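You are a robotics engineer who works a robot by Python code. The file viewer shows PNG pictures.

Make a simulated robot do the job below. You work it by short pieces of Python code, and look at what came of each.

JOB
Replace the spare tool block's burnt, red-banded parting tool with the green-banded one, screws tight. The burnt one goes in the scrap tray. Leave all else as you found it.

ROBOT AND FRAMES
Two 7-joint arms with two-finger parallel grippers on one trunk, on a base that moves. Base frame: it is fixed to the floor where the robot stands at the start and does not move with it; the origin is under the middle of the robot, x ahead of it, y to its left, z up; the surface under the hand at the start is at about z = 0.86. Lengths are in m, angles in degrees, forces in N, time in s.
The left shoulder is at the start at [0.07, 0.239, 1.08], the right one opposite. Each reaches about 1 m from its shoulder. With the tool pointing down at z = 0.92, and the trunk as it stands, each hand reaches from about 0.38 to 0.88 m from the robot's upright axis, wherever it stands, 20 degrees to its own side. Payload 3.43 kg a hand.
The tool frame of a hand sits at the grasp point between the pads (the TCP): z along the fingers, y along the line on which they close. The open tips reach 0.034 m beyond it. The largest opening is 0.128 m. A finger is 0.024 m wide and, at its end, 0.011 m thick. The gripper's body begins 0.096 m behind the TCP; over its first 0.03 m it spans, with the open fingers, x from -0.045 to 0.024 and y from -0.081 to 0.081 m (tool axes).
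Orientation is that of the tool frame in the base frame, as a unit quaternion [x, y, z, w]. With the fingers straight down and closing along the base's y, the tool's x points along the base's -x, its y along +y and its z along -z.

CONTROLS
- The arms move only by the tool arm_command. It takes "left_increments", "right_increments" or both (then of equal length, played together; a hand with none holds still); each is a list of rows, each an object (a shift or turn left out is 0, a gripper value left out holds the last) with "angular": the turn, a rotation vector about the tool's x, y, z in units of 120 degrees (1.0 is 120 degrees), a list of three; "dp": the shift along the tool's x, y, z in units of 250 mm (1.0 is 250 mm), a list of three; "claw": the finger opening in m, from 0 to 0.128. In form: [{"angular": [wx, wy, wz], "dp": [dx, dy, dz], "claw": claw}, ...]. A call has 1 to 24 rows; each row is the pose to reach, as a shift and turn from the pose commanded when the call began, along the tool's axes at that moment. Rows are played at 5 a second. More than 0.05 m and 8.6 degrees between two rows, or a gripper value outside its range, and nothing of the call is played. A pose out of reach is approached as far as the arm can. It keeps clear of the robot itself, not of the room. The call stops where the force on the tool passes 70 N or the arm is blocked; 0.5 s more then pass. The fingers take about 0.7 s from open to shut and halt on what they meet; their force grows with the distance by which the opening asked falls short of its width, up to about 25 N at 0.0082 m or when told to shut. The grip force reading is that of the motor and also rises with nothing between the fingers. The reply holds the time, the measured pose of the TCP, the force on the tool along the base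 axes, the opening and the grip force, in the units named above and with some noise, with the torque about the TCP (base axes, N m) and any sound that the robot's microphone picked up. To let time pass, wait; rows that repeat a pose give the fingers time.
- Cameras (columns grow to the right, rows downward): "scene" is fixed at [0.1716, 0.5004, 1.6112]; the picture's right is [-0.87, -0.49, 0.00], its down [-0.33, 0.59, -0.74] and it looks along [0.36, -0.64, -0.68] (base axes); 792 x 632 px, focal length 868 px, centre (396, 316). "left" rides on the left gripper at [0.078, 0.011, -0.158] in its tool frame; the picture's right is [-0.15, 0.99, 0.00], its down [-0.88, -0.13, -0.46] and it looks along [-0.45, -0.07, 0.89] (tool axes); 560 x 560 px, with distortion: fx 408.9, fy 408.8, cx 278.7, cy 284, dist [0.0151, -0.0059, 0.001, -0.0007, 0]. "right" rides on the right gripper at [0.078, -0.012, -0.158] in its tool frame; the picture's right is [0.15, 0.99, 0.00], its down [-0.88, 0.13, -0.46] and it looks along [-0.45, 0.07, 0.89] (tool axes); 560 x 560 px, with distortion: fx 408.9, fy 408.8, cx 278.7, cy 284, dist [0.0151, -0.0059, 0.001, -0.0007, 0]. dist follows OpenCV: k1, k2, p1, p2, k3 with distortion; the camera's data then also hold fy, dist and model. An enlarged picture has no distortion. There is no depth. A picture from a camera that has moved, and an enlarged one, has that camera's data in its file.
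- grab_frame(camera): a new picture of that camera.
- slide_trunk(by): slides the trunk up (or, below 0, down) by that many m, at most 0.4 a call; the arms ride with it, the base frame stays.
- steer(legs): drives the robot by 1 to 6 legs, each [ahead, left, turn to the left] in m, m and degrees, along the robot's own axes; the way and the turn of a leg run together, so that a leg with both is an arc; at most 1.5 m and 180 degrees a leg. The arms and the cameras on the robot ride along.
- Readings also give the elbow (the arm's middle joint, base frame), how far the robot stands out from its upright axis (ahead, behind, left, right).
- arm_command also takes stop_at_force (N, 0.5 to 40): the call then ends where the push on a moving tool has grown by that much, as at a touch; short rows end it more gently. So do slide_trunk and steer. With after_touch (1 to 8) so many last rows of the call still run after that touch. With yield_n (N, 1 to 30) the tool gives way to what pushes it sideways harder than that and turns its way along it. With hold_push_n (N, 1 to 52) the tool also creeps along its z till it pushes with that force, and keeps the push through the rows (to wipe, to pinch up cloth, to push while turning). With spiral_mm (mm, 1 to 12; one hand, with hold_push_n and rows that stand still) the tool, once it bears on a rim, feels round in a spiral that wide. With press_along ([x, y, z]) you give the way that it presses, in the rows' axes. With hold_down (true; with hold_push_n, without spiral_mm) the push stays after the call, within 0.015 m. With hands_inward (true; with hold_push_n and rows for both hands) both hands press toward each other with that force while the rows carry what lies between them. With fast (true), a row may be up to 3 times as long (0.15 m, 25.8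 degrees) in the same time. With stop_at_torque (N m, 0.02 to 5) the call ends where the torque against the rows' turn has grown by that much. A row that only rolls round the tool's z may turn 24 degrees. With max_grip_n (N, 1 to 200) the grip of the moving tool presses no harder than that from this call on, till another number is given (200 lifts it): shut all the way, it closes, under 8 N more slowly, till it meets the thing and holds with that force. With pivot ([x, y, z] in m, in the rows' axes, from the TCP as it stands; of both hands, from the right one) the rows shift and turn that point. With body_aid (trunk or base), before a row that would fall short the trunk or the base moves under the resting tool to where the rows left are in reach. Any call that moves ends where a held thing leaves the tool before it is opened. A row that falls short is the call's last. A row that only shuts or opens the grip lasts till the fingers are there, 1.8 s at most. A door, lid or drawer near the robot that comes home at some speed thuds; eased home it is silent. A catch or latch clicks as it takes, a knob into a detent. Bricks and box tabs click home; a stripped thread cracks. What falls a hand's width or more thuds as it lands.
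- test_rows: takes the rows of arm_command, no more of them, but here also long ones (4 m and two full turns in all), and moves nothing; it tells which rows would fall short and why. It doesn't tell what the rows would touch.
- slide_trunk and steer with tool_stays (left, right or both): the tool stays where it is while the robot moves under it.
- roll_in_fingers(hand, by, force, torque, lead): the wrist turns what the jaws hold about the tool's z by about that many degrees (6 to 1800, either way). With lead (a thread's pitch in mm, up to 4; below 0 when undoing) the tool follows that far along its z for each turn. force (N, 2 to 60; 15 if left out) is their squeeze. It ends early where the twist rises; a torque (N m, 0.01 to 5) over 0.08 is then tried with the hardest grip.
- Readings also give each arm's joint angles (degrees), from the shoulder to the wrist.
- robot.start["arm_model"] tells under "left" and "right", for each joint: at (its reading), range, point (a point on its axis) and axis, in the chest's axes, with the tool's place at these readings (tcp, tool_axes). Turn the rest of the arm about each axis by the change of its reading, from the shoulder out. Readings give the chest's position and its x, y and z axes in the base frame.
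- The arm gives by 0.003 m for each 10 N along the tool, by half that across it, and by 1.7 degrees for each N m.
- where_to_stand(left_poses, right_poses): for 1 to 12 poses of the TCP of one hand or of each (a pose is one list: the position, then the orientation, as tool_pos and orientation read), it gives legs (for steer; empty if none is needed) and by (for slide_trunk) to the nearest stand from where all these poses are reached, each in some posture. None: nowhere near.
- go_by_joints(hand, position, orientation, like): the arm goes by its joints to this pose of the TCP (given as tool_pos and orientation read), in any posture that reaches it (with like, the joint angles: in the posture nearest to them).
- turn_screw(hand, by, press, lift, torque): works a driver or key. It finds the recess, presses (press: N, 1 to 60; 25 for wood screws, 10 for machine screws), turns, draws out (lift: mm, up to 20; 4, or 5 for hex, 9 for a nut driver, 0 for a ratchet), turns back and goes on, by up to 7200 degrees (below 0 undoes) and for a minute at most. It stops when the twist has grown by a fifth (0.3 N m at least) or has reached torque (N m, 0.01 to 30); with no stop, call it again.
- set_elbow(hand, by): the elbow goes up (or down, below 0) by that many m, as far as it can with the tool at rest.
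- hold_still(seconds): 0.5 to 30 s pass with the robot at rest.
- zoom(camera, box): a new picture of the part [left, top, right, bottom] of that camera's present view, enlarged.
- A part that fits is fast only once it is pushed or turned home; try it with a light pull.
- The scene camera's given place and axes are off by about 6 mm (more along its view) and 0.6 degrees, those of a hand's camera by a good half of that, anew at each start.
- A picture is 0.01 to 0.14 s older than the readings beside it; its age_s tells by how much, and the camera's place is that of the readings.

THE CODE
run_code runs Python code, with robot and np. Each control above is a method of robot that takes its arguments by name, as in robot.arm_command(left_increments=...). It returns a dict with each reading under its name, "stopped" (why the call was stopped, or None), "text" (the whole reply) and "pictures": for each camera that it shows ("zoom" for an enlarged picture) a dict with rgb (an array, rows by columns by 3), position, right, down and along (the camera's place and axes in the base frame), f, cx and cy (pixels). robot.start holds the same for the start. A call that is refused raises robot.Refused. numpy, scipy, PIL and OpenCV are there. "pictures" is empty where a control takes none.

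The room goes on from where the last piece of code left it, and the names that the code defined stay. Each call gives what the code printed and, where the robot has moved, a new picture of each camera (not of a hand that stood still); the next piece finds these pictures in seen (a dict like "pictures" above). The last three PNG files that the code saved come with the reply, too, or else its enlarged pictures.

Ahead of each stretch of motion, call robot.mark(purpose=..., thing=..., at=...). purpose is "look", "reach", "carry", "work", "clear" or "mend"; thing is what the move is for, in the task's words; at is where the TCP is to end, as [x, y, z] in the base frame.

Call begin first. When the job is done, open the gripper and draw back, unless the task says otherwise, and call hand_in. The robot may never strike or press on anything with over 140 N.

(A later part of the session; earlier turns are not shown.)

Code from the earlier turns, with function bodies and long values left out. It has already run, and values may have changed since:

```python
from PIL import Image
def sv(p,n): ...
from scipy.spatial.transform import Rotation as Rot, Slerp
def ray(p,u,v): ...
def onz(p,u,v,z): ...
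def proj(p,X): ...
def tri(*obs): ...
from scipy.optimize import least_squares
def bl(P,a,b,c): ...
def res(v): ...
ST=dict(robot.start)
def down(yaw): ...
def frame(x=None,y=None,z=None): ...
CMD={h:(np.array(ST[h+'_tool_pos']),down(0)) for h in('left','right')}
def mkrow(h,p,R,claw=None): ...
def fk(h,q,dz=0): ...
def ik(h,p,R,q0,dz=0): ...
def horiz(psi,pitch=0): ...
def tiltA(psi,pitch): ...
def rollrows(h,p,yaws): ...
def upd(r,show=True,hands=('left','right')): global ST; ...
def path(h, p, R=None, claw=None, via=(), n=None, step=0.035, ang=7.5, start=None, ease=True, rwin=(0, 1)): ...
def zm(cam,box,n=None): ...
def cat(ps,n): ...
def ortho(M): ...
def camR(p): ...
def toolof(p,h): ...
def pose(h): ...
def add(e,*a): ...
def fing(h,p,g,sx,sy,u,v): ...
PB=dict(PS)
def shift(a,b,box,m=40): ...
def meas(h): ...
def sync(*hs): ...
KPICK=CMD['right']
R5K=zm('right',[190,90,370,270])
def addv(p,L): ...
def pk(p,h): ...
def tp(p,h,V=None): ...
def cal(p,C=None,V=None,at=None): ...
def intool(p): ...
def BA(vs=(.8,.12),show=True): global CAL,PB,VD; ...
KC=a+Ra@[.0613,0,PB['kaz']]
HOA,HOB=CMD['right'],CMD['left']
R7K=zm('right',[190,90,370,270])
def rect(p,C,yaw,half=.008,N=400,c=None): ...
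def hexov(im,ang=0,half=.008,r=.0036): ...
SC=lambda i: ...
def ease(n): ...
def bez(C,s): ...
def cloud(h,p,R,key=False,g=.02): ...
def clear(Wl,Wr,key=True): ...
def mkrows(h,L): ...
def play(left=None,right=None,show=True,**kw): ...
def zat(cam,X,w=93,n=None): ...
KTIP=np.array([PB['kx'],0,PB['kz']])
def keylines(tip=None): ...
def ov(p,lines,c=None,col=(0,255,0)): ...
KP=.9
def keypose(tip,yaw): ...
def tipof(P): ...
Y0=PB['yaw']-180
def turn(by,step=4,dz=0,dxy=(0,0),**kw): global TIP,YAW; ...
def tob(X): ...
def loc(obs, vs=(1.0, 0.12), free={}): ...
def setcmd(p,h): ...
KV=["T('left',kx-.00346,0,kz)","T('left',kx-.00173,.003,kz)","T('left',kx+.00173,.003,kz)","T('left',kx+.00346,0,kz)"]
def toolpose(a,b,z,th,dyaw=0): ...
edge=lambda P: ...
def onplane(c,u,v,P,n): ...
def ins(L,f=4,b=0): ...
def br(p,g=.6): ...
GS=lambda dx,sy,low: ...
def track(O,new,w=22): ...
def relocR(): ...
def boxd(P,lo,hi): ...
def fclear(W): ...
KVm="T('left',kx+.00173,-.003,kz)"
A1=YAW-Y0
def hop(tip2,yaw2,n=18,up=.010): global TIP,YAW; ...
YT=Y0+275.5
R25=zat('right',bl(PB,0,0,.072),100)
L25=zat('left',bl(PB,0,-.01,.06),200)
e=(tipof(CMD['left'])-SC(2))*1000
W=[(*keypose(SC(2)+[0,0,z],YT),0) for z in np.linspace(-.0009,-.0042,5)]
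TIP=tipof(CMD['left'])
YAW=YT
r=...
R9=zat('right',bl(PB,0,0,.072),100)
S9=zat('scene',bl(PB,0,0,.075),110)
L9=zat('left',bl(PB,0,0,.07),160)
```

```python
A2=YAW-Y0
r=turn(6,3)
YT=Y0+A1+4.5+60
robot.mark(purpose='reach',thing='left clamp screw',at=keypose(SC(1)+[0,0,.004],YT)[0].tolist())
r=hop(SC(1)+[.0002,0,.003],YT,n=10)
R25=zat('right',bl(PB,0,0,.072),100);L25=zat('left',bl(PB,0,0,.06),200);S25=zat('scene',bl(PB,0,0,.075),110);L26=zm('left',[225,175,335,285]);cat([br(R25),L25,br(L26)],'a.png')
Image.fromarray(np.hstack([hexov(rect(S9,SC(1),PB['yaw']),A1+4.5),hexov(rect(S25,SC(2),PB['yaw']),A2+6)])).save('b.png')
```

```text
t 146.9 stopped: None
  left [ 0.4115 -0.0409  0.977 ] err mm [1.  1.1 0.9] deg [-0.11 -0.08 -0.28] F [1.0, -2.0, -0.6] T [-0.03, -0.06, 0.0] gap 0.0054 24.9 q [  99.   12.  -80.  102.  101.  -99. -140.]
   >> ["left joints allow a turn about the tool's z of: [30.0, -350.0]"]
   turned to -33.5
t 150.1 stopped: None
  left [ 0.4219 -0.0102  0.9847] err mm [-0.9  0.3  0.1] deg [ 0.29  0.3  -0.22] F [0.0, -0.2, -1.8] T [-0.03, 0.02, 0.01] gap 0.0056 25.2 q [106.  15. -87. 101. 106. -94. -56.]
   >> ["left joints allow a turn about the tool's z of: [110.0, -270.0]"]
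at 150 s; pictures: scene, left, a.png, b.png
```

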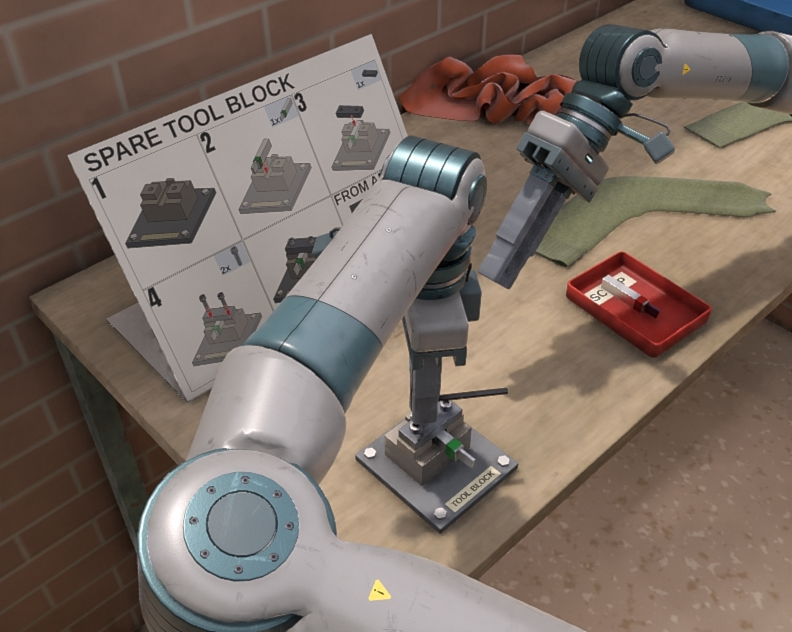

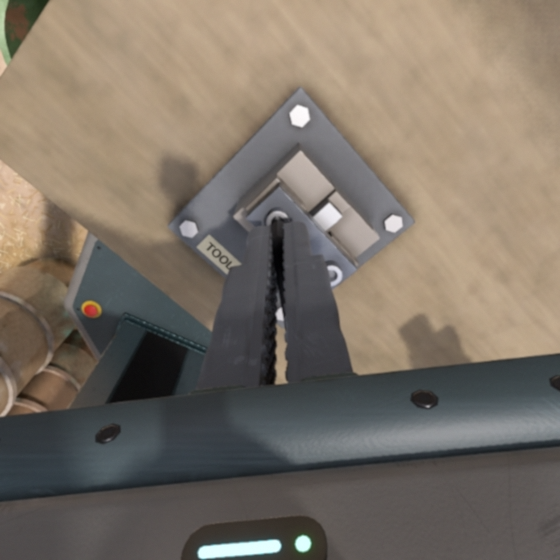

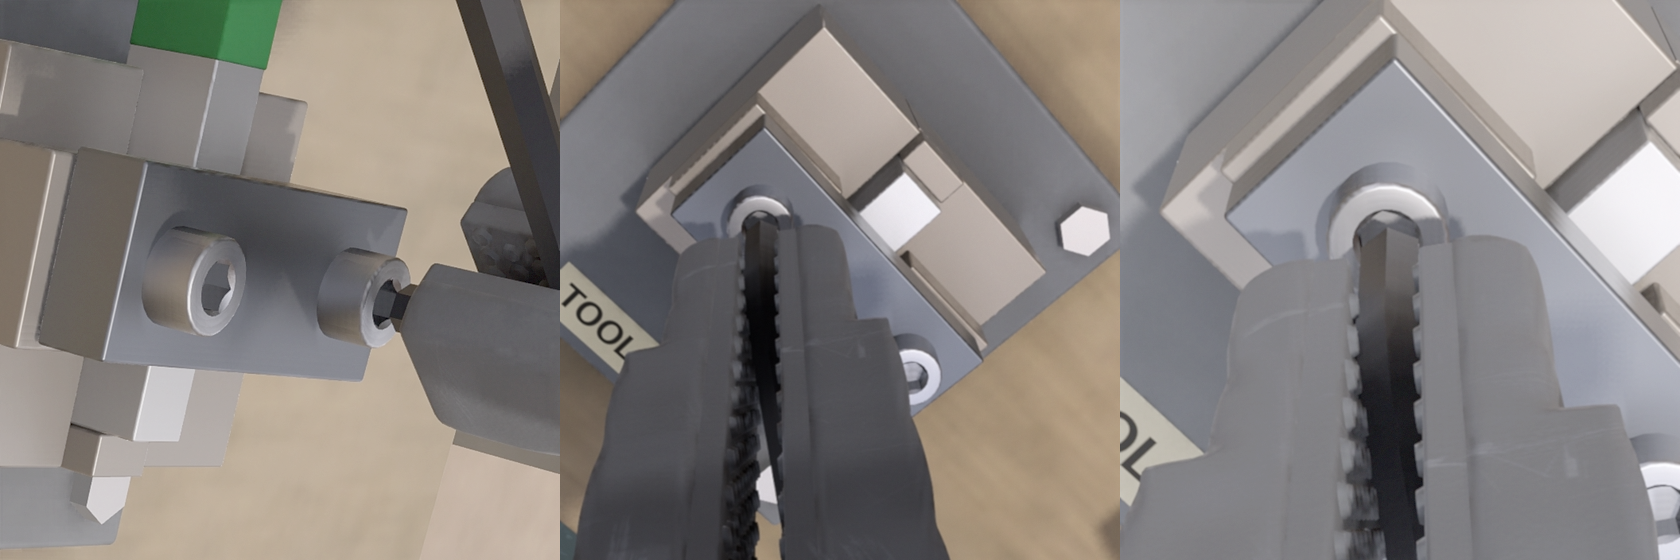

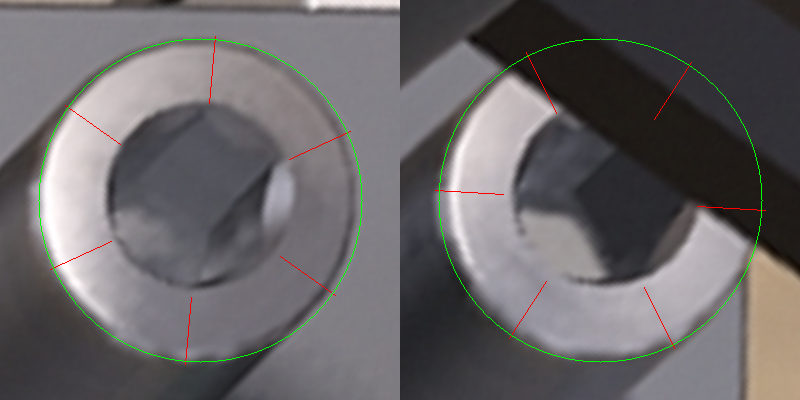

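```python
loc([(L25,525,231,'B(qb,-qw,qz)'),(L25,265,27,'B(bb,bw,bz)'),(L25,487,272,'B(bb,-bw,bz)'),(L25,75,211,'B(bf,bw,bz)'),
 (R25,386,301,'B(0,sy,hz)'),(R25,218,286,'B(0,-sy,hz)'),(R25,308,103,'B(bf,bw,bz)'),(R25,223,466,'B(bb,bw,bz)')])
keep=CMD['left'];setcmd(L25,'left');e=(tipof(CMD['left'])-SC(1))*1000;print(e)
b,Rb=tp(L25,'left');X=b+Rb@(KTIP+[-.055,0,-.0321]);R8b=zat('right',X,170);S8b=zat('scene',X,90)
LL=[b+l@Rb.T for l in keylines()];HX=[b+np.array([KTIP+[.00346*np.cos(k*np.pi/3),.00346*np.sin(k*np.pi/3),0] for k in range(7)])@Rb.T]
cat([ov(br(R25),HX),ov(br(R8b),LL),ov(S8b,LL)],'a.png')
```

```text
loc [('left', array([ 0.15, -1.14, -0.48, -0.04,  0.  , -0.06])), ('right', array([-0.59, -0.25, -1.29,  0.09,  0.13,  0.01]))] {} res [ 0.13 -0.04  0.02 -0.1  -0.22  0.01  0.1   0.13  0.04  0.2  -0.01  0.03 -0.02 -0.05 -0.03 -0.2 ]
  true - commanded [-0.72 -0.79 -0.42] [ 0.25  0.27 -0.16]
[-0.7236 -0.6028  2.5755]
at 150 s; pictures: a.png
```

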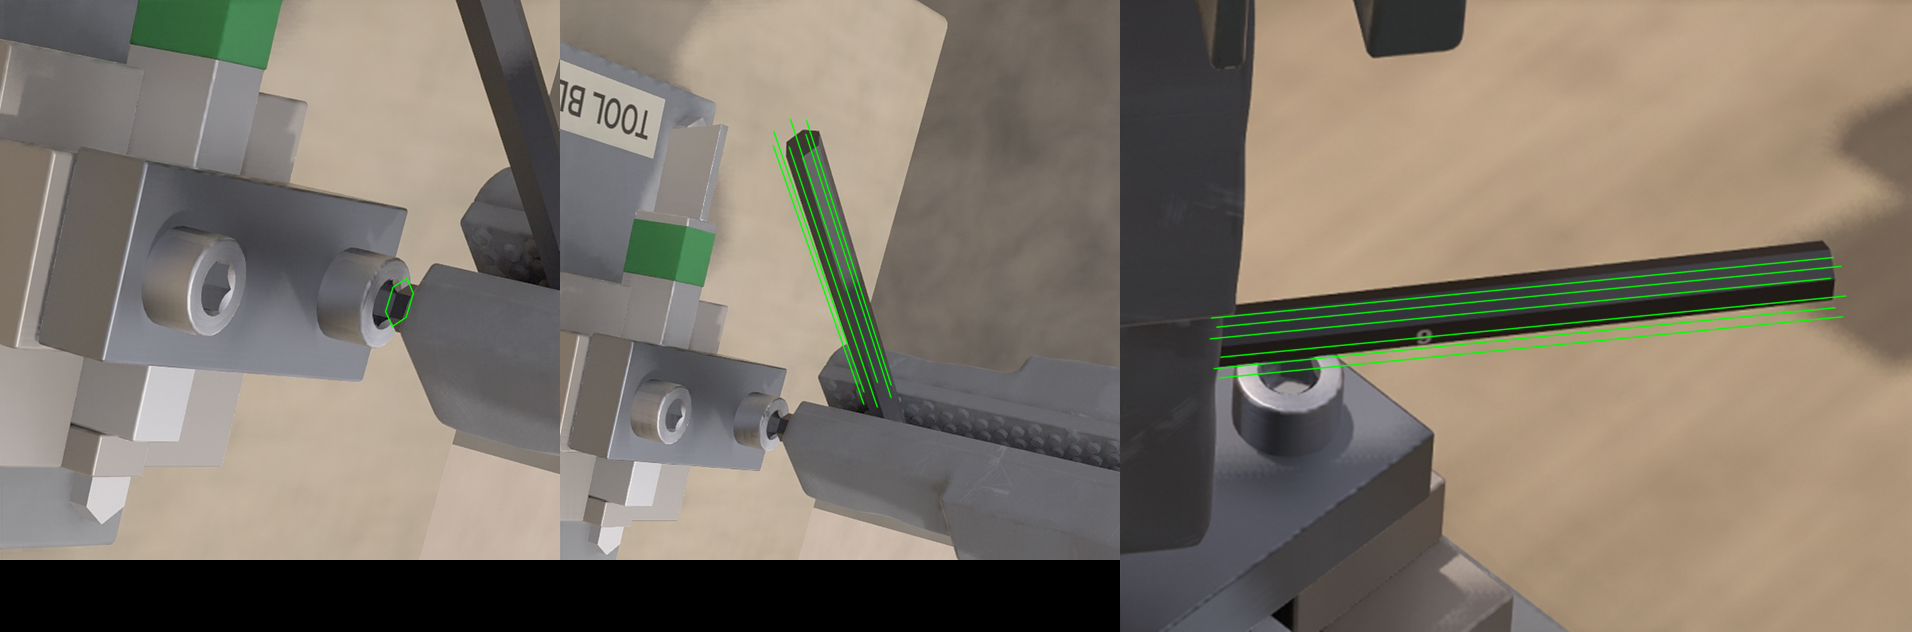

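```python
YT-=1
W=[(*keypose(SC(1)+[-.0001,-.0001,d/1000],YT),0) for d in (1.7,.8,-.2,-1.2,-2.3,-3.4,-4.4,-5.3)]
robot.mark(purpose='work',thing='left clamp screw',at=W[-1][0].tolist())
r=play(left=W,stop_at_force=8);TIP=tipof(CMD['left']);YAW=YT
e=(tipof(meas('left'))-SC(1))*1000;print(e)
if not r['stopped'] and e[2]<-2.5:
    r=turn(-20,4,stop_at_torque=.4)
    for i in range(3):
        if r['stopped'] or ST['left_wrist_torque'][2]>.38 or ST['left_finger_gap']>.0062: break
        r=turn(-9,3,stop_at_torque=.3)
R9=zat('right',bl(PB,0,0,.072),100);S9=zat('scene',bl(PB,0,0,.075),110);L9=zat('left',bl(PB,0,0,.07),160);cat([R9,L9,S9],'a.png')
```

```text
t 152.4 stopped: None
  left [ 0.4225 -0.0102  0.9761] err mm [ 0.1  0.3 -0.2] deg [-0.03 -0.08  0.22] F [-2.0, 1.0, -0.5] T [0.02, 0.02, 0.01] gap 0.0056 25.0 q [105.  16. -88. 102. 104. -94. -57.]
   >> ["left joints allow a turn about the tool's z of: [110.0, -270.0]"]
[-0.2241  0.6104 -4.4934]
t 154.3 stopped: None
  left [ 0.4213 -0.0082  0.9767] err mm [-0.   0.   0.4] deg [0.19 0.09 0.77] F [-1.9, 0.6, -0.8] T [0.02, 0.24, 0.32] gap 0.0055 25.8 q [104.  16. -86. 103. 104. -95. -76.]
   >> ["left joints allow a turn about the tool's z of: [90.0, -290.0]"]
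   turned to 33.8
t 155.4 stopped: None
  left [ 0.4214 -0.0066  0.9785] err mm [0.3 0.5 2.3] deg [0.13 0.14 0.79] F [-1.9, -2.8, -1.8] T [0.02, 0.09, 0.38] gap 0.0055 25.1 q [103.  16. -85. 103. 103. -95. -84.]
   >> ["left joints allow a turn about the tool's z of: [80.0, -300.0]"]
   turned to 24.8
t 156.5 stopped: None
  left [ 0.4213 -0.0049  0.9775] err mm [0.3 1.1 1.3] deg [ 0.3  -0.14  0.93] F [-2.6, -3.0, -1.4] T [0.07, 0.05, 0.42] gap 0.0058 24.6 q [103.  16. -85. 103. 103. -95. -93.]
   >> ["left joints allow a turn about the tool's z of: [80.0, -310.0]"]
   turned to 15.8
at 157 s; pictures: scene, left, a.png
```

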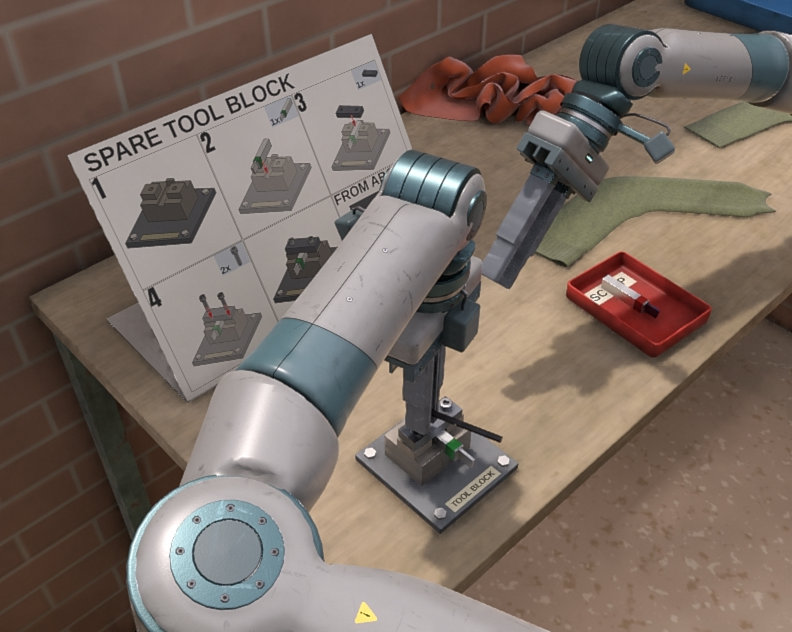

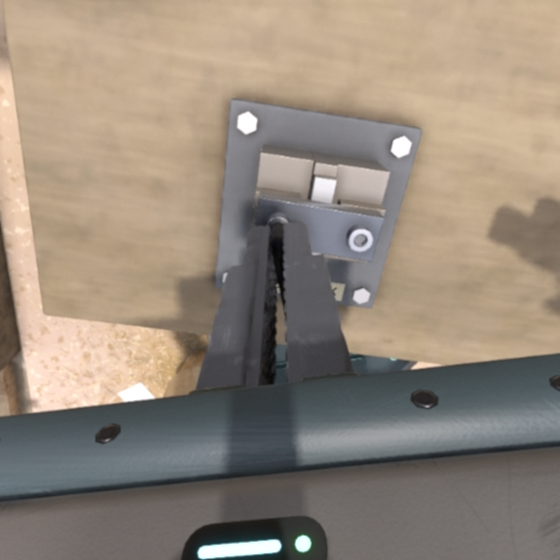

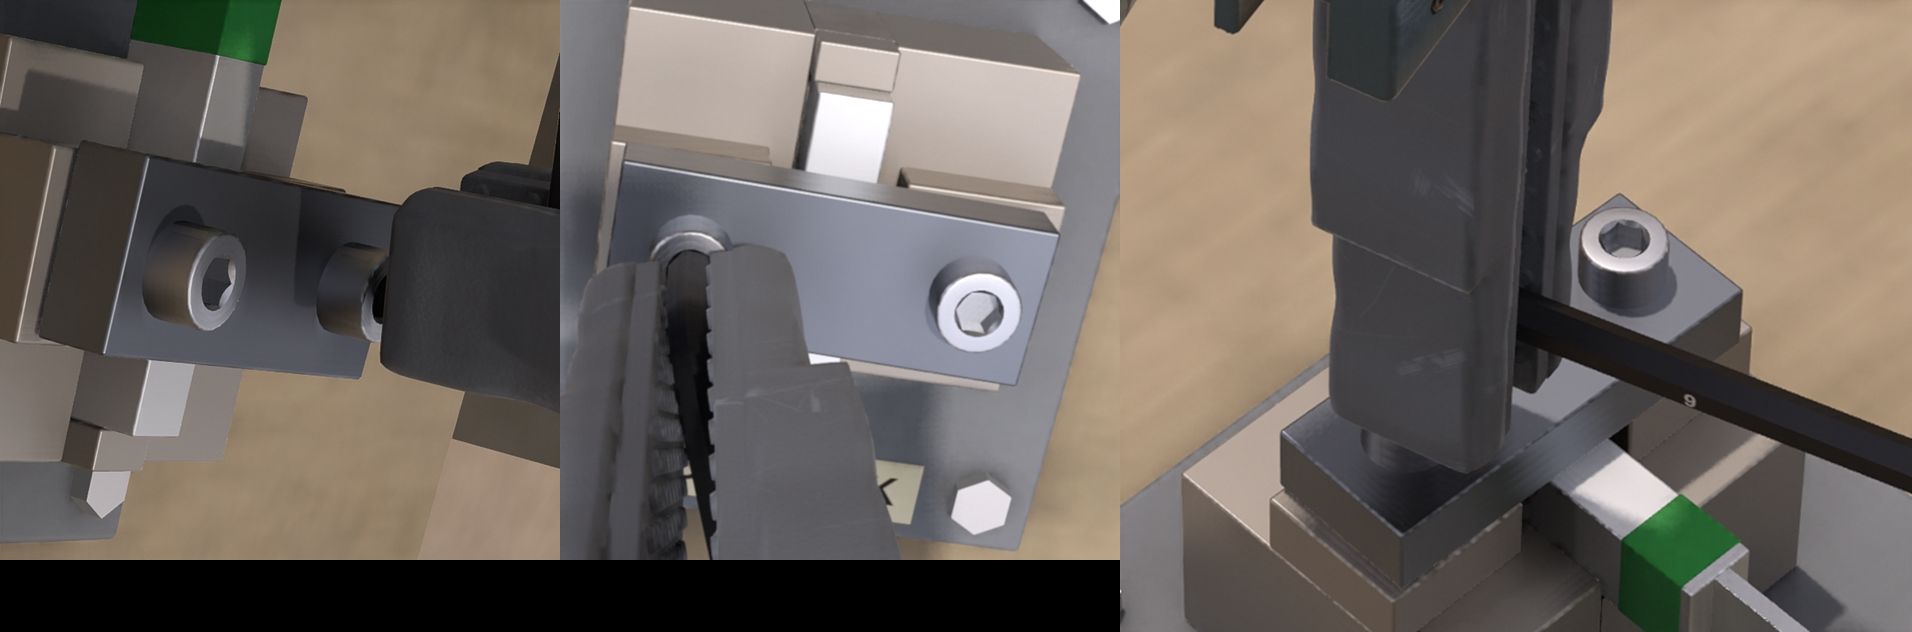

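```python
loc([(L9,519,73,'B(bb,-bw,bz)'),(L9,421,507,'B(qf,-qw,qz)'),(L9,420,313,'B(0,-sy,hz)'),(L9,69,8,'B(bb,bw,bz)')])
im=rect(L9,SC(2),PB['yaw']);Image.fromarray(np.hstack([hexov(im,a) for a in (-24,-28,-32)])).save('b.png')
r=turn(6,3)
YT=Y0-28+60-2
robot.mark(purpose='reach',thing='right clamp screw',at=keypose(SC(2)+[0,0,.003],YT)[0].tolist())
r=hop(SC(2)+[-.0002,-.0003,.003],YT,n=7)
R25=zat('right',bl(PB,0,0,.072),100);L25=zat('left',bl(PB,0,0,.06),200);S25=zat('scene',bl(PB,0,0,.075),110);L26=zm('left',[225,175,335,285]);cat([br(R25),L25,br(L26)],'a.png')
```

```text
loc [('left', array([ 0.01, -1.17, -0.73, -0.06, -0.09,  0.15]))] {} res [ 0.04  0.17 -0.    0.07 -0.09 -0.17  0.08 -0.08]
t 157.4 stopped: None
  left [ 0.4218 -0.0054  0.9777] err mm [0.8 1.3 1.5] deg [-0.04 -0.07  0.27] F [0.4, -0.1, 0.4] T [0.01, -0.01, 0.01] gap 0.0054 25.0 q [103.  16. -85. 103. 103. -95. -88.]
   >> ["left joints allow a turn about the tool's z of: [80.0, -300.0]"]
   turned to 21.8
t 159.9 stopped: None
  left [ 0.4085 -0.0483  0.9858] err mm [0.8 1.4 1.2] deg [ 0.07 -0.01  0.13] F [-0.4, -0.3, -0.6] T [-0.01, 0.0, 0.01] gap 0.0053 25.3 q [104.  11. -85. 100. 104. -95. -77.]
   >> ["left joints allow a turn about the tool's z of: [90.0, -290.0]"]
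at 160 s; pictures: scene, left, b.png, a.png
```

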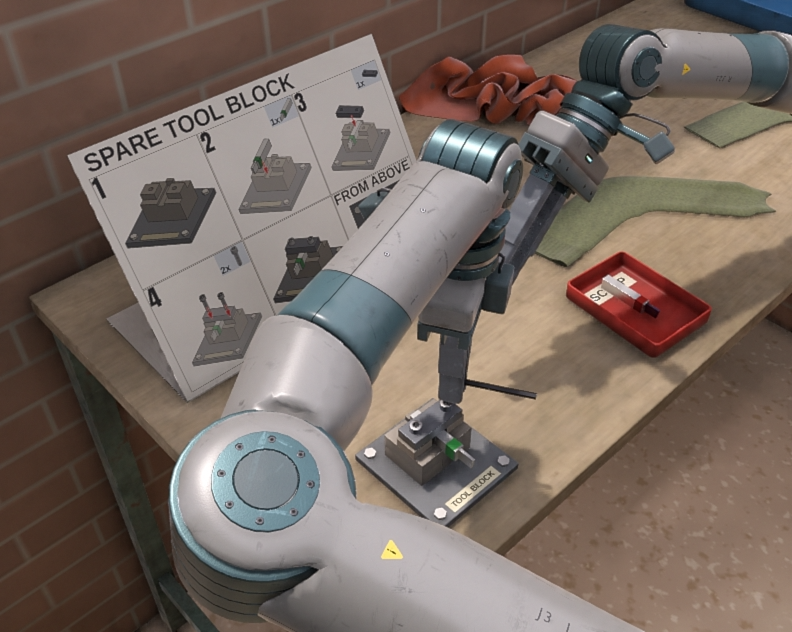

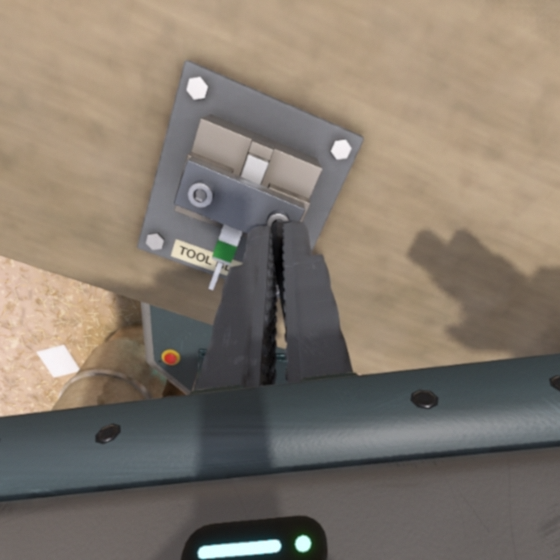

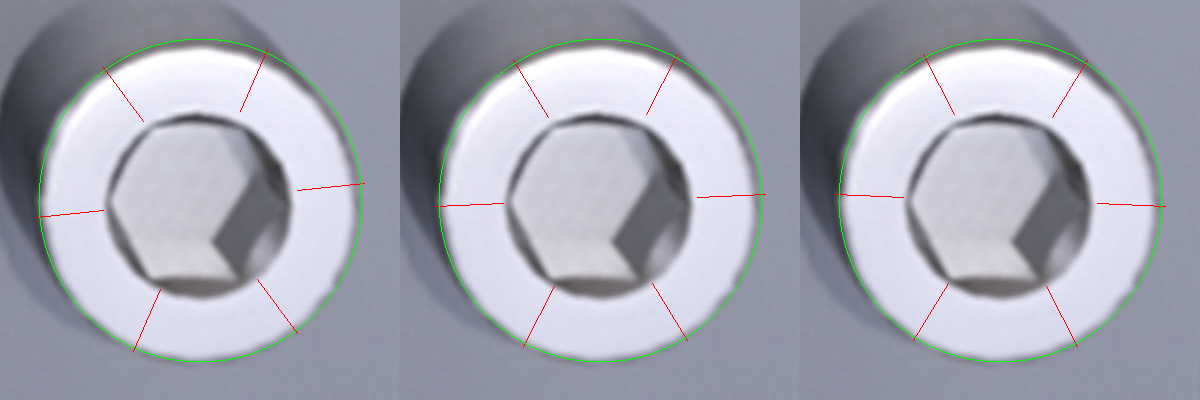

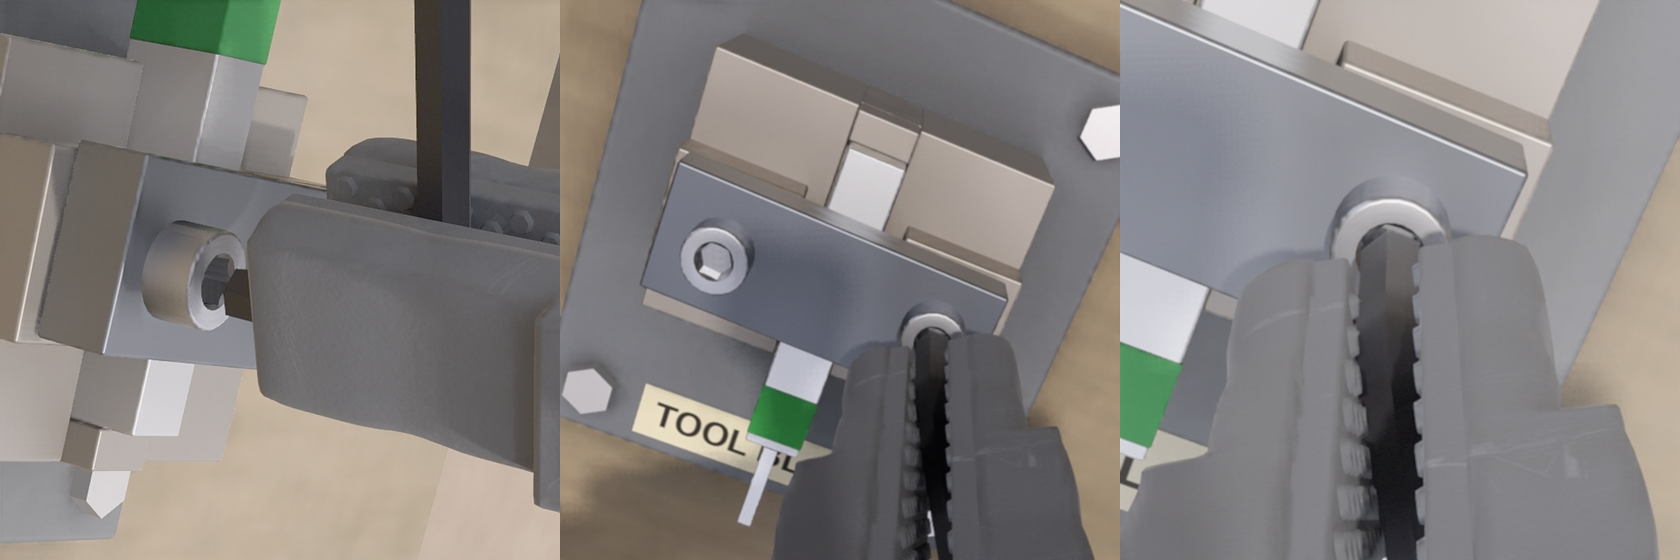

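```python
loc([(L25,27,391,'B(qf,qw,qz)'),(L25,157,48,'B(bb,bw,bz)'),(L25,494,185,'B(bb,-bw,bz)'),(L25,155,260,'B(0,sy,hz)'),(L25,82,307,'B(bf,bw,bz)')])
keep=CMD['left'];setcmd(L25,'left');e=(tipof(CMD['left'])-SC(2))*1000;print(e)
im=rect(L25,SC(1),PB['yaw']);Image.fromarray(np.hstack([hexov(im,a) for a in (-28,-33,-38)])).save('b.png')
YT=Y0-31+60-.5
W=[(*keypose(SC(2)+[0,-.0001,d/1000],YT),0) for d in (2,.9,-.2,-1.2,-2.3,-3.4,-4.4,-5.3)]
robot.mark(purpose='work',thing='right clamp screw',at=W[-1][0].tolist())
r=play(left=W,stop_at_force=8);TIP=tipof(CMD['left']);YAW=YT
e=(tipof(meas('left'))-SC(2))*1000;print(e)
if not r['stopped'] and e[2]<-2.5:
    r=turn(-12,3,stop_at_torque=.5)
    if not r['stopped'] and ST['left_wrist_torque'][2]<.42 and ST['left_finger_gap']<.0062: r=turn(-5,2.5,stop_at_torque=.3)
R9=zat('right',bl(PB,0,0,.072),100);S9=zat('scene',bl(PB,0,0,.075),110);L9=zat('left',bl(PB,0,0,.07),160);cat([R9,L9,S9],'a.png')
```

```text
loc [('left', array([ 0.33, -1.14, -0.31, -0.07, -0.04,  0.09]))] {} res [ 0.02  0.23 -0.02 -0.11 -0.03  0.18 -0.06  0.14  0.12 -0.44]
  true - commanded [1.09 0.22 0.87] [-0.01  0.02  0.04]
[ 0.8749 -0.0889  3.8639]
t 161.8 stopped: None
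  left [ 0.4083 -0.0492  0.9773] err mm [0.4 0.1 1. ] deg [ 0.14 -0.11  0.14] F [2.3, 1.0, 0.3] T [0.11, -0.06, 0.01] gap 0.0053 24.6 q [104.  11. -86. 101. 104. -94. -78.]
   >> ["left joints allow a turn about the tool's z of: [90.0, -290.0]"]
[ 0.4094 -0.0228 -4.4731]
t 163.1 stopped: None
  left [ 0.4083 -0.047   0.9778] err mm [0.5 0.7 1.5] deg [ 0.1  -0.1   1.04] F [1.6, -0.5, -0.3] T [0.2, -0.1, 0.47] gap 0.0055 24.9 q [103.  11. -85. 101. 103. -95. -89.]
   >> ["left joints allow a turn about the tool's z of: [80.0, -300.0]"]
   turned to 16.5
at 163 s; pictures: scene, left, b.png, a.png
```

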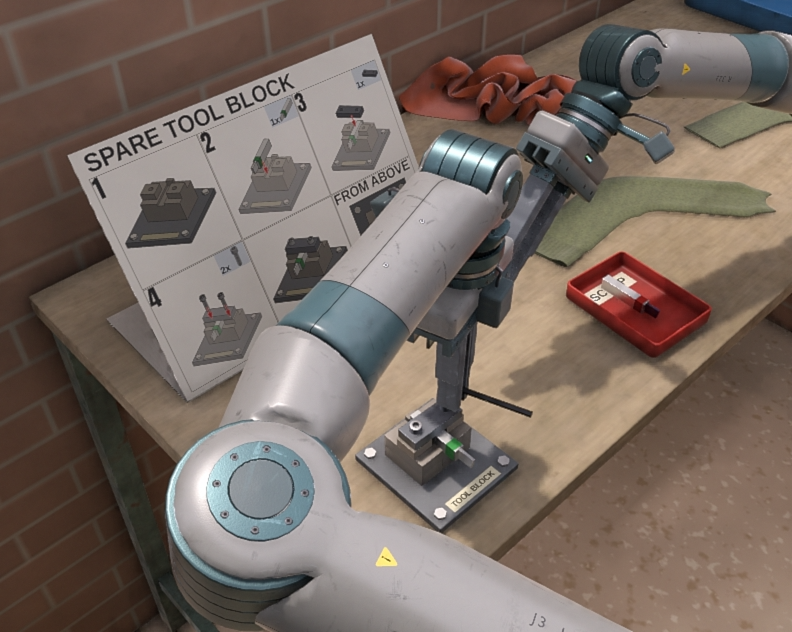

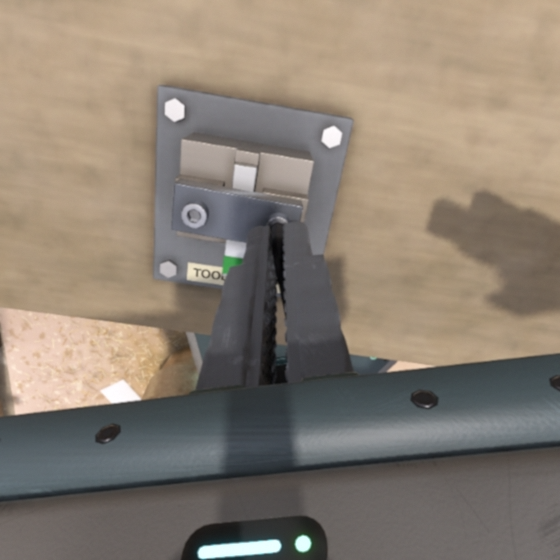

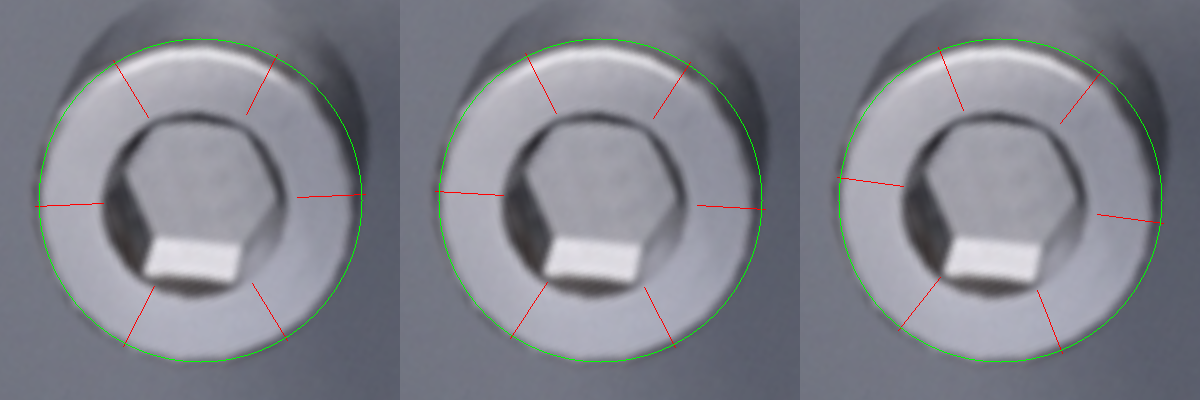

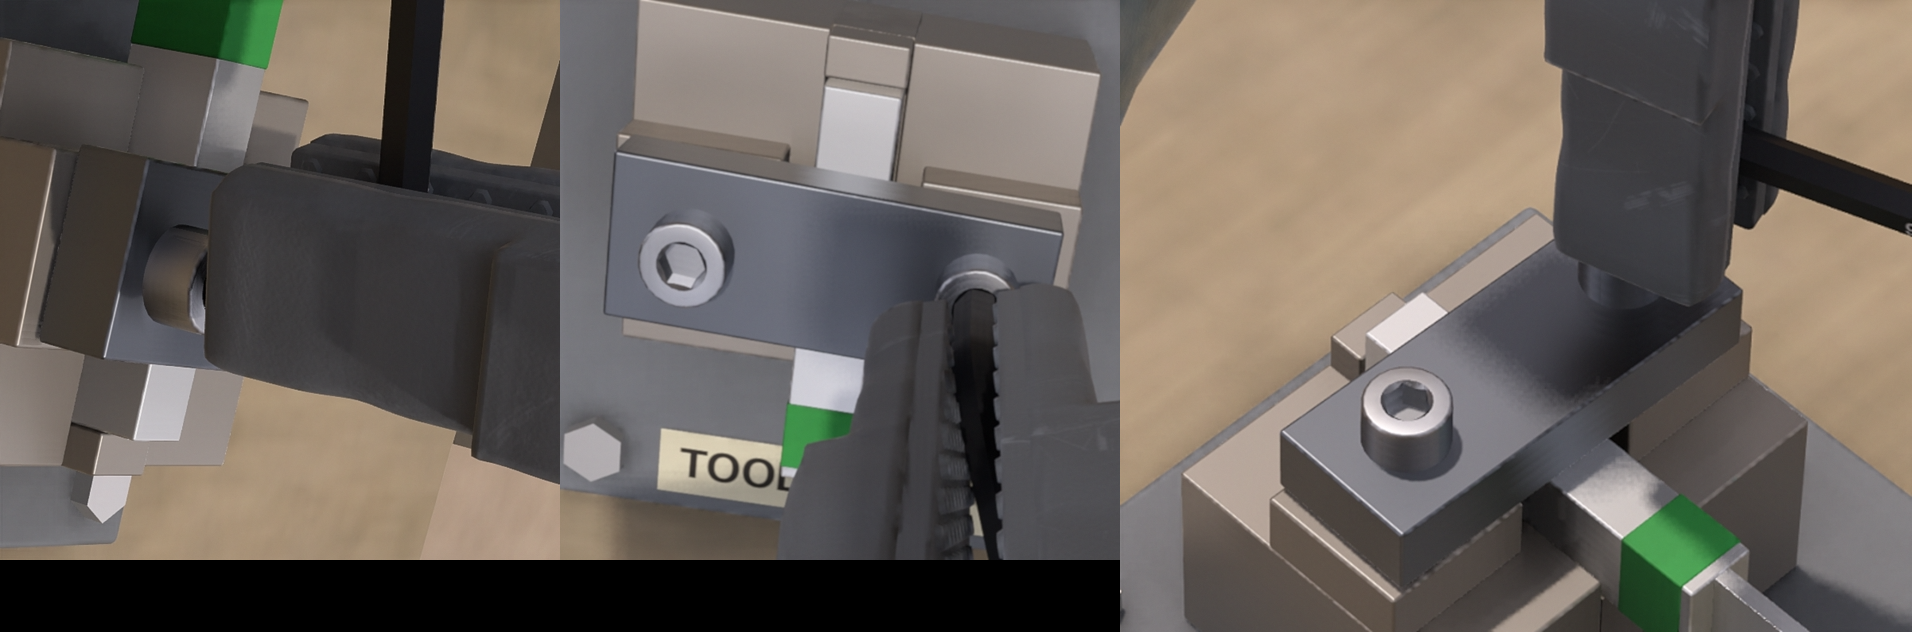

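```python
r=turn(6,3)
pb,Rb_=HOB;pa,Ra_=HOA;tl=(Rb_*(down(-15)*Rot.from_euler('y',KP,degrees=True)).inv()).as_rotvec()
Wl=[(*keypose(TIP+[0,0,.011*s],YAW),0) for s in (.3,.65,1)];p1=Wl[-1][0]
Wl+=[(bez([p1,p1+[0,0,.04],p1+[0,0,.06],pb],s),Rot.from_rotvec(tl*s)*keypose(TIP,YAW+(-15-YAW)*s)[1],0) for s in ease(17)];Wl+=[Wl[-1]]*4
pre=pa-Ra_.apply([0,0,.022])
Wr=[(*CMD['right'],.024)]*15+path('right',pre,Ra_,claw=.024,via=[pa-Ra_.apply([0,0,.065])],n=9)
cl=clear(Wl,Wr);t=robot.test_rows(left_increments=mkrows('left',Wl),right_increments=mkrows('right',Wr))['text'];print(cl,t)
if min(cl)>12 and t.startswith('every'):
    robot.mark(purpose='carry',thing='hex key',at=pb.tolist())
    r=play(left=Wl,right=Wr,fast=True)
    R30=zm('right',[190,90,370,270]);R31=zm('right',[215,190,345,320]);S30=zat('scene',KC+[.03,0,0],130);cat([R30,R31,S30],'a.png')
```

```text
t 163.9 stopped: None
  left [ 0.4073 -0.0479  0.9783] err mm [-0.6  0.6  2. ] deg [ 0.23 -0.33 -0.07] F [1.4, 0.4, -0.1] T [0.06, -0.05, 0.02] gap 0.0056 25.2 q [103.  11. -85. 101. 103. -95. -84.]
   >> ["left joints allow a turn about the tool's z of: [90.0, -300.0]"]
   turned to 22.5
[61, 64, 67, 72, 77, 81, 85, 84, 70, 54, 42, 38, 44, 51, 57, 50, 44, 40, 38, 34, 32, 29, 22, 16] every row is in reach
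t 169.1 stopped: None
  left [ 0.4201 -0.0666  1.0382] err mm [-2.2  1.  -0.4] deg [ 0.04 -0.22  0.03] F [0.3, -0.5, -0.2] T [0.01, 0.01, 0.01] gap 0.0055 25.4 q [104.  28. -89. 102. 129. -56.  53.]
  right [ 0.4604 -0.1296  1.0666] err mm [-0.8 -2.   0.6] deg [ 0.43 -0.18  0.06] F [-0.1, 0.0, -0.1] T [0.0, -0.02, -0.01] gap 0.024 0.1 q [  96.   52.  -72.  114.  -69.   64. -102.]
   >> ["left joints allow a turn about the tool's z of: [240.0, -140.0]", "right joints allow a turn about the tool's z of: [320.0, -70.0]"]
at 169 s; pictures: scene, right, left, a.png
```

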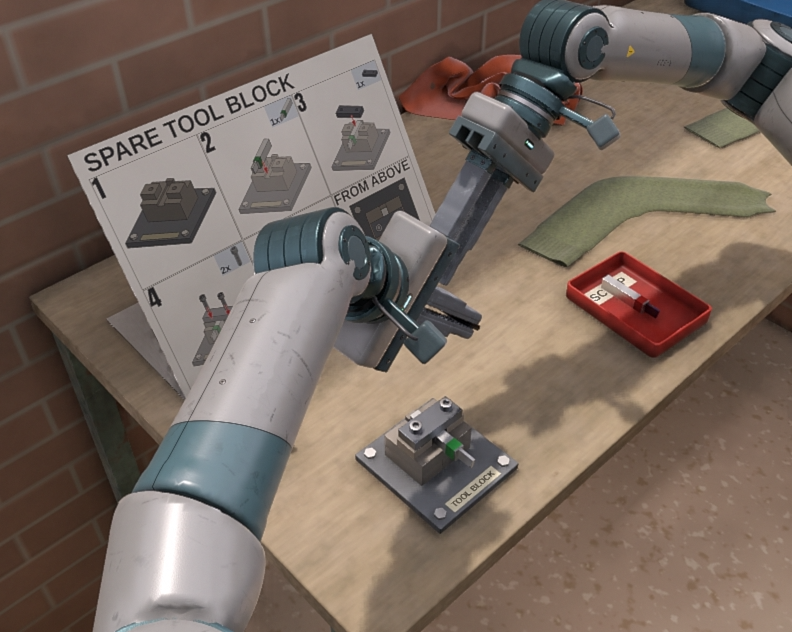

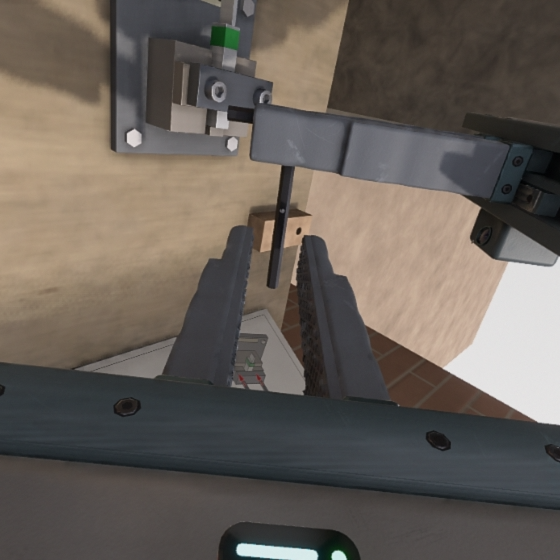

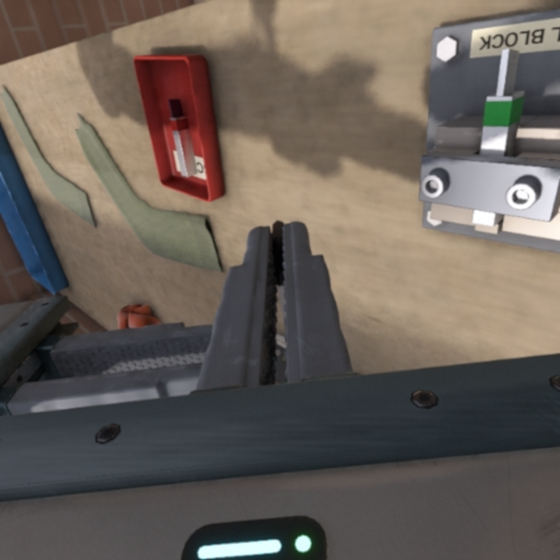

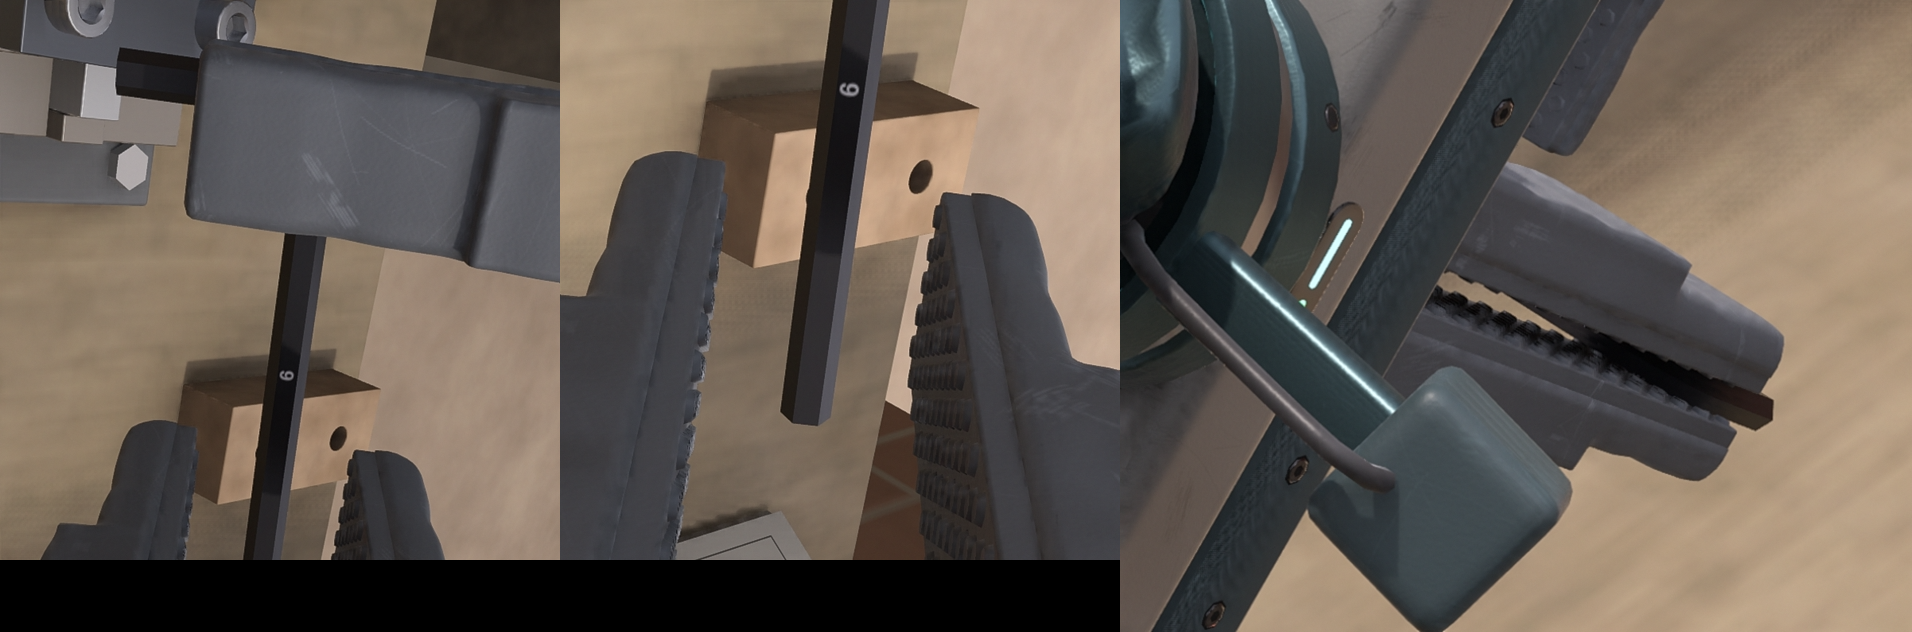

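```python
def keyfit(obs,z0,sz=.7):
    def f(v):
        R=Rot.from_euler('xyz',v[3:],degrees=True);o=[]
        for p,u,w,X in obs: o+=list((proj(intool(p),v[:3]/1000+R.apply(np.array(X)/1000))-[u,w])/p['f']*220/.12)
        return np.r_[o,(v[2]-z0)/sz,v[3]/1.]
    r=least_squares(f,[61,0,z0,0,0,0]);print(r.x.round(2),r.fun.round(1));return r.x
c=intool(R5K);print('6 at pick',onz(c,281,420,.0282))
x6=(onz(c,281,420,.0282)[0]-.0613)*1000
a,Ra=meas('right');b,Rb=meas('left');z0=Ra.inv().apply(b+Rb.apply(KTIP-[0,0,.0321])-a)*1000;print(z0,x6)
v=keyfit([(R30,119,47,[3.46,-32.1,0]),(R30,117,95,[-3.46,-32.1,0]),(R30,287,376,[x6,0,-3]),(R31,289,90,[x6,0,-3]),(R31,245,424,[-92,0,-3])],(z0[2]+53.2)/2)
Rk=Rot.from_euler('xyz',v[3:],degrees=True);gp=v[:3]/1000+Rk.apply([-.0613,0,0]);print(gp)
p,R=CMD['right'];Rn=R*Rk;pn=p+R.apply(gp)-Rn.apply([0,0,.0305])
if np.abs(v[3:]).max()<4.5:
    robot.mark(purpose='reach',thing='hex key',at=pn.tolist())
    r=play(right=path('right',pn,Rn,claw=.02,n=4)+[(pn,Rn,.02),(pn,Rn,0)])
    R32=zm('right',[190,90,370,270]);cat([R7K,R32],'a.png');print(ST['left_wrist_force'])
```

```text
6 at pick [0.017  0.     0.0282]
[61.2407 -0.8214 54.8036] -44.287081929470915
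[61.75  0.11 52.96 -0.03  1.33 -1.09] [ 0.8  0.8 -0.4  0.2 -0.5 -0.9  0.2 -0.7 -0.2  0.5 -1.5 -0. ]
[0.0005 0.0013 0.0544]
t 170.7 stopped: None
  right [ 0.4657 -0.1105  1.0509] err mm [-0.4 -0.1  0.9] deg [ 0.56 -0.12  0.15] F [-0.3, 1.1, 0.1] T [-0.02, -0.08, 0.01] gap 0.0058 25.4 q [  95.   50.  -74.  113.  -70.   62. -103.]
   >> ["right joints allow a turn about the tool's z of: [330.0, -70.0]"]
[-0.3, 0.1, -0.5]
at 171 s; pictures: scene, right, a.png
```

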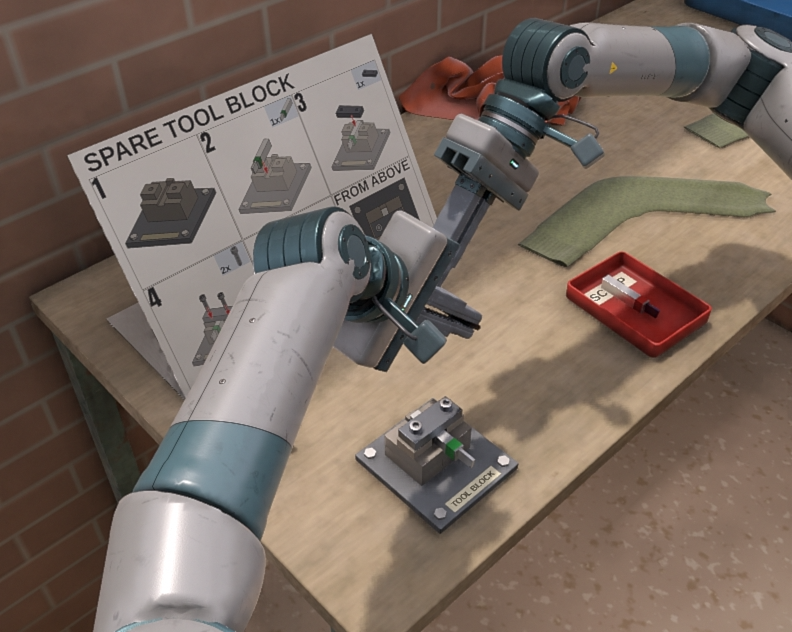

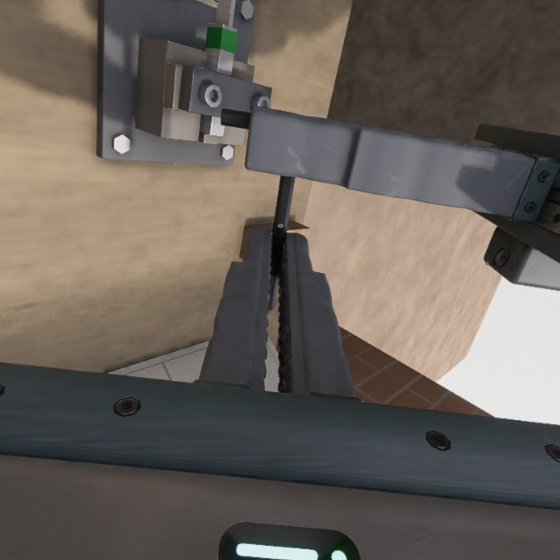

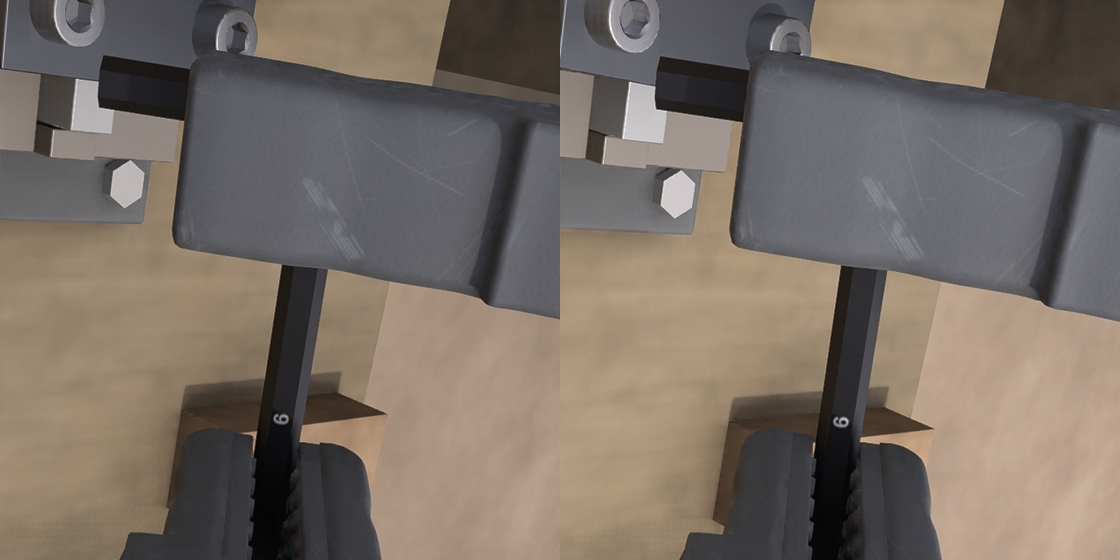

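```python
pb,Rb_=CMD['left'];pk_,Rk_=KPICK
pl=pb-Rb_.apply([0,0,.10])+[0,.06,0]
robot.mark(purpose='clear',thing='hex key',at=pl.tolist())
r=play(left=[(pb,Rb_,.03)]+path('left',pl,Rb_,claw=.04,via=[pb-Rb_.apply([0,0,.08])],n=7))
if not r['stopped'] and ST['right_finger_gap']>.004:
    W=path('right',pk_+[0,0,.008],Rk_,claw=0,via=[pk_+[.02,0,.16],pk_+[0,0,.09]],rwin=(0,.84),ang=8.3)
    t=robot.test_rows(right_increments=mkrows('right',W))['text'];print(len(W),t,min(clear([CMD['left']]*len(W),W,False)))
    robot.mark(purpose='carry',thing='hex key',at=pk_.tolist())
    r=play(right=W)
    R33=zm('right',[190,90,370,270])
    if not r['stopped']:
        r=play(right=[(pk_+[0,0,d/1000],Rk_,0) for d in (5.5,3.5,2,1,0,-.8,-1.6)],stop_at_force=2.5)
    S33=zm('scene',[490,360,620,464]);cat([R33,S33],'a.png')
```

```text
t 173.1 stopped: None
  left [0.442  0.0621 1.1103] err mm [0.9 1.8 0.7] deg [-0.14  0.01  0.  ] F [-0.2, 0.3, 0.3] T [0.01, -0.02, 0.01] gap 0.0395 0.1 q [108.  40. -85.  98. 138. -72.  44.]
   >> ["left joints allow a turn about the tool's z of: [240.0, -150.0]"]
22 every row is in reach 84
t 178.5 stopped: None
  right [ 0.3379 -0.1565  0.9023] err mm [ 1.4  1.1 -0.3] deg [ 0.64 -0.22  0.23] F [-0.5, -0.6, 1.2] T [-0.02, 0.01, -0.03] gap 0.0057 24.7 q [107.  40. -99. 131. -80.  83.  27.]
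   >> ["right joints allow a turn about the tool's z of: [150.0, -200.0]"]
t 180.5 stopped: stopped in row 7 (right hand): the force on the tool changed by as much as was asked; the commanded pose now lies on the row's line, as far along as the tool got
  right [ 0.3371 -0.1582  0.8955] err mm [ 0.6 -0.5  2.5] deg [ 0.65 -0.23  0.02] F [-0.6, 0.0, 0.1] T [0.0, -0.01, 0.02] gap 0.0057 25.3 q [106.  41. -99. 131. -81.  82.  28.]
   >> ["right joints allow a turn about the tool's z of: [160.0, -200.0]", "stopped in row 7 (right hand): the force on the tool changed by as much as was asked; the commanded pose now lies on the row's line, as far along as the tool got"]
at 181 s; pictures: scene, right, left, a.png
```

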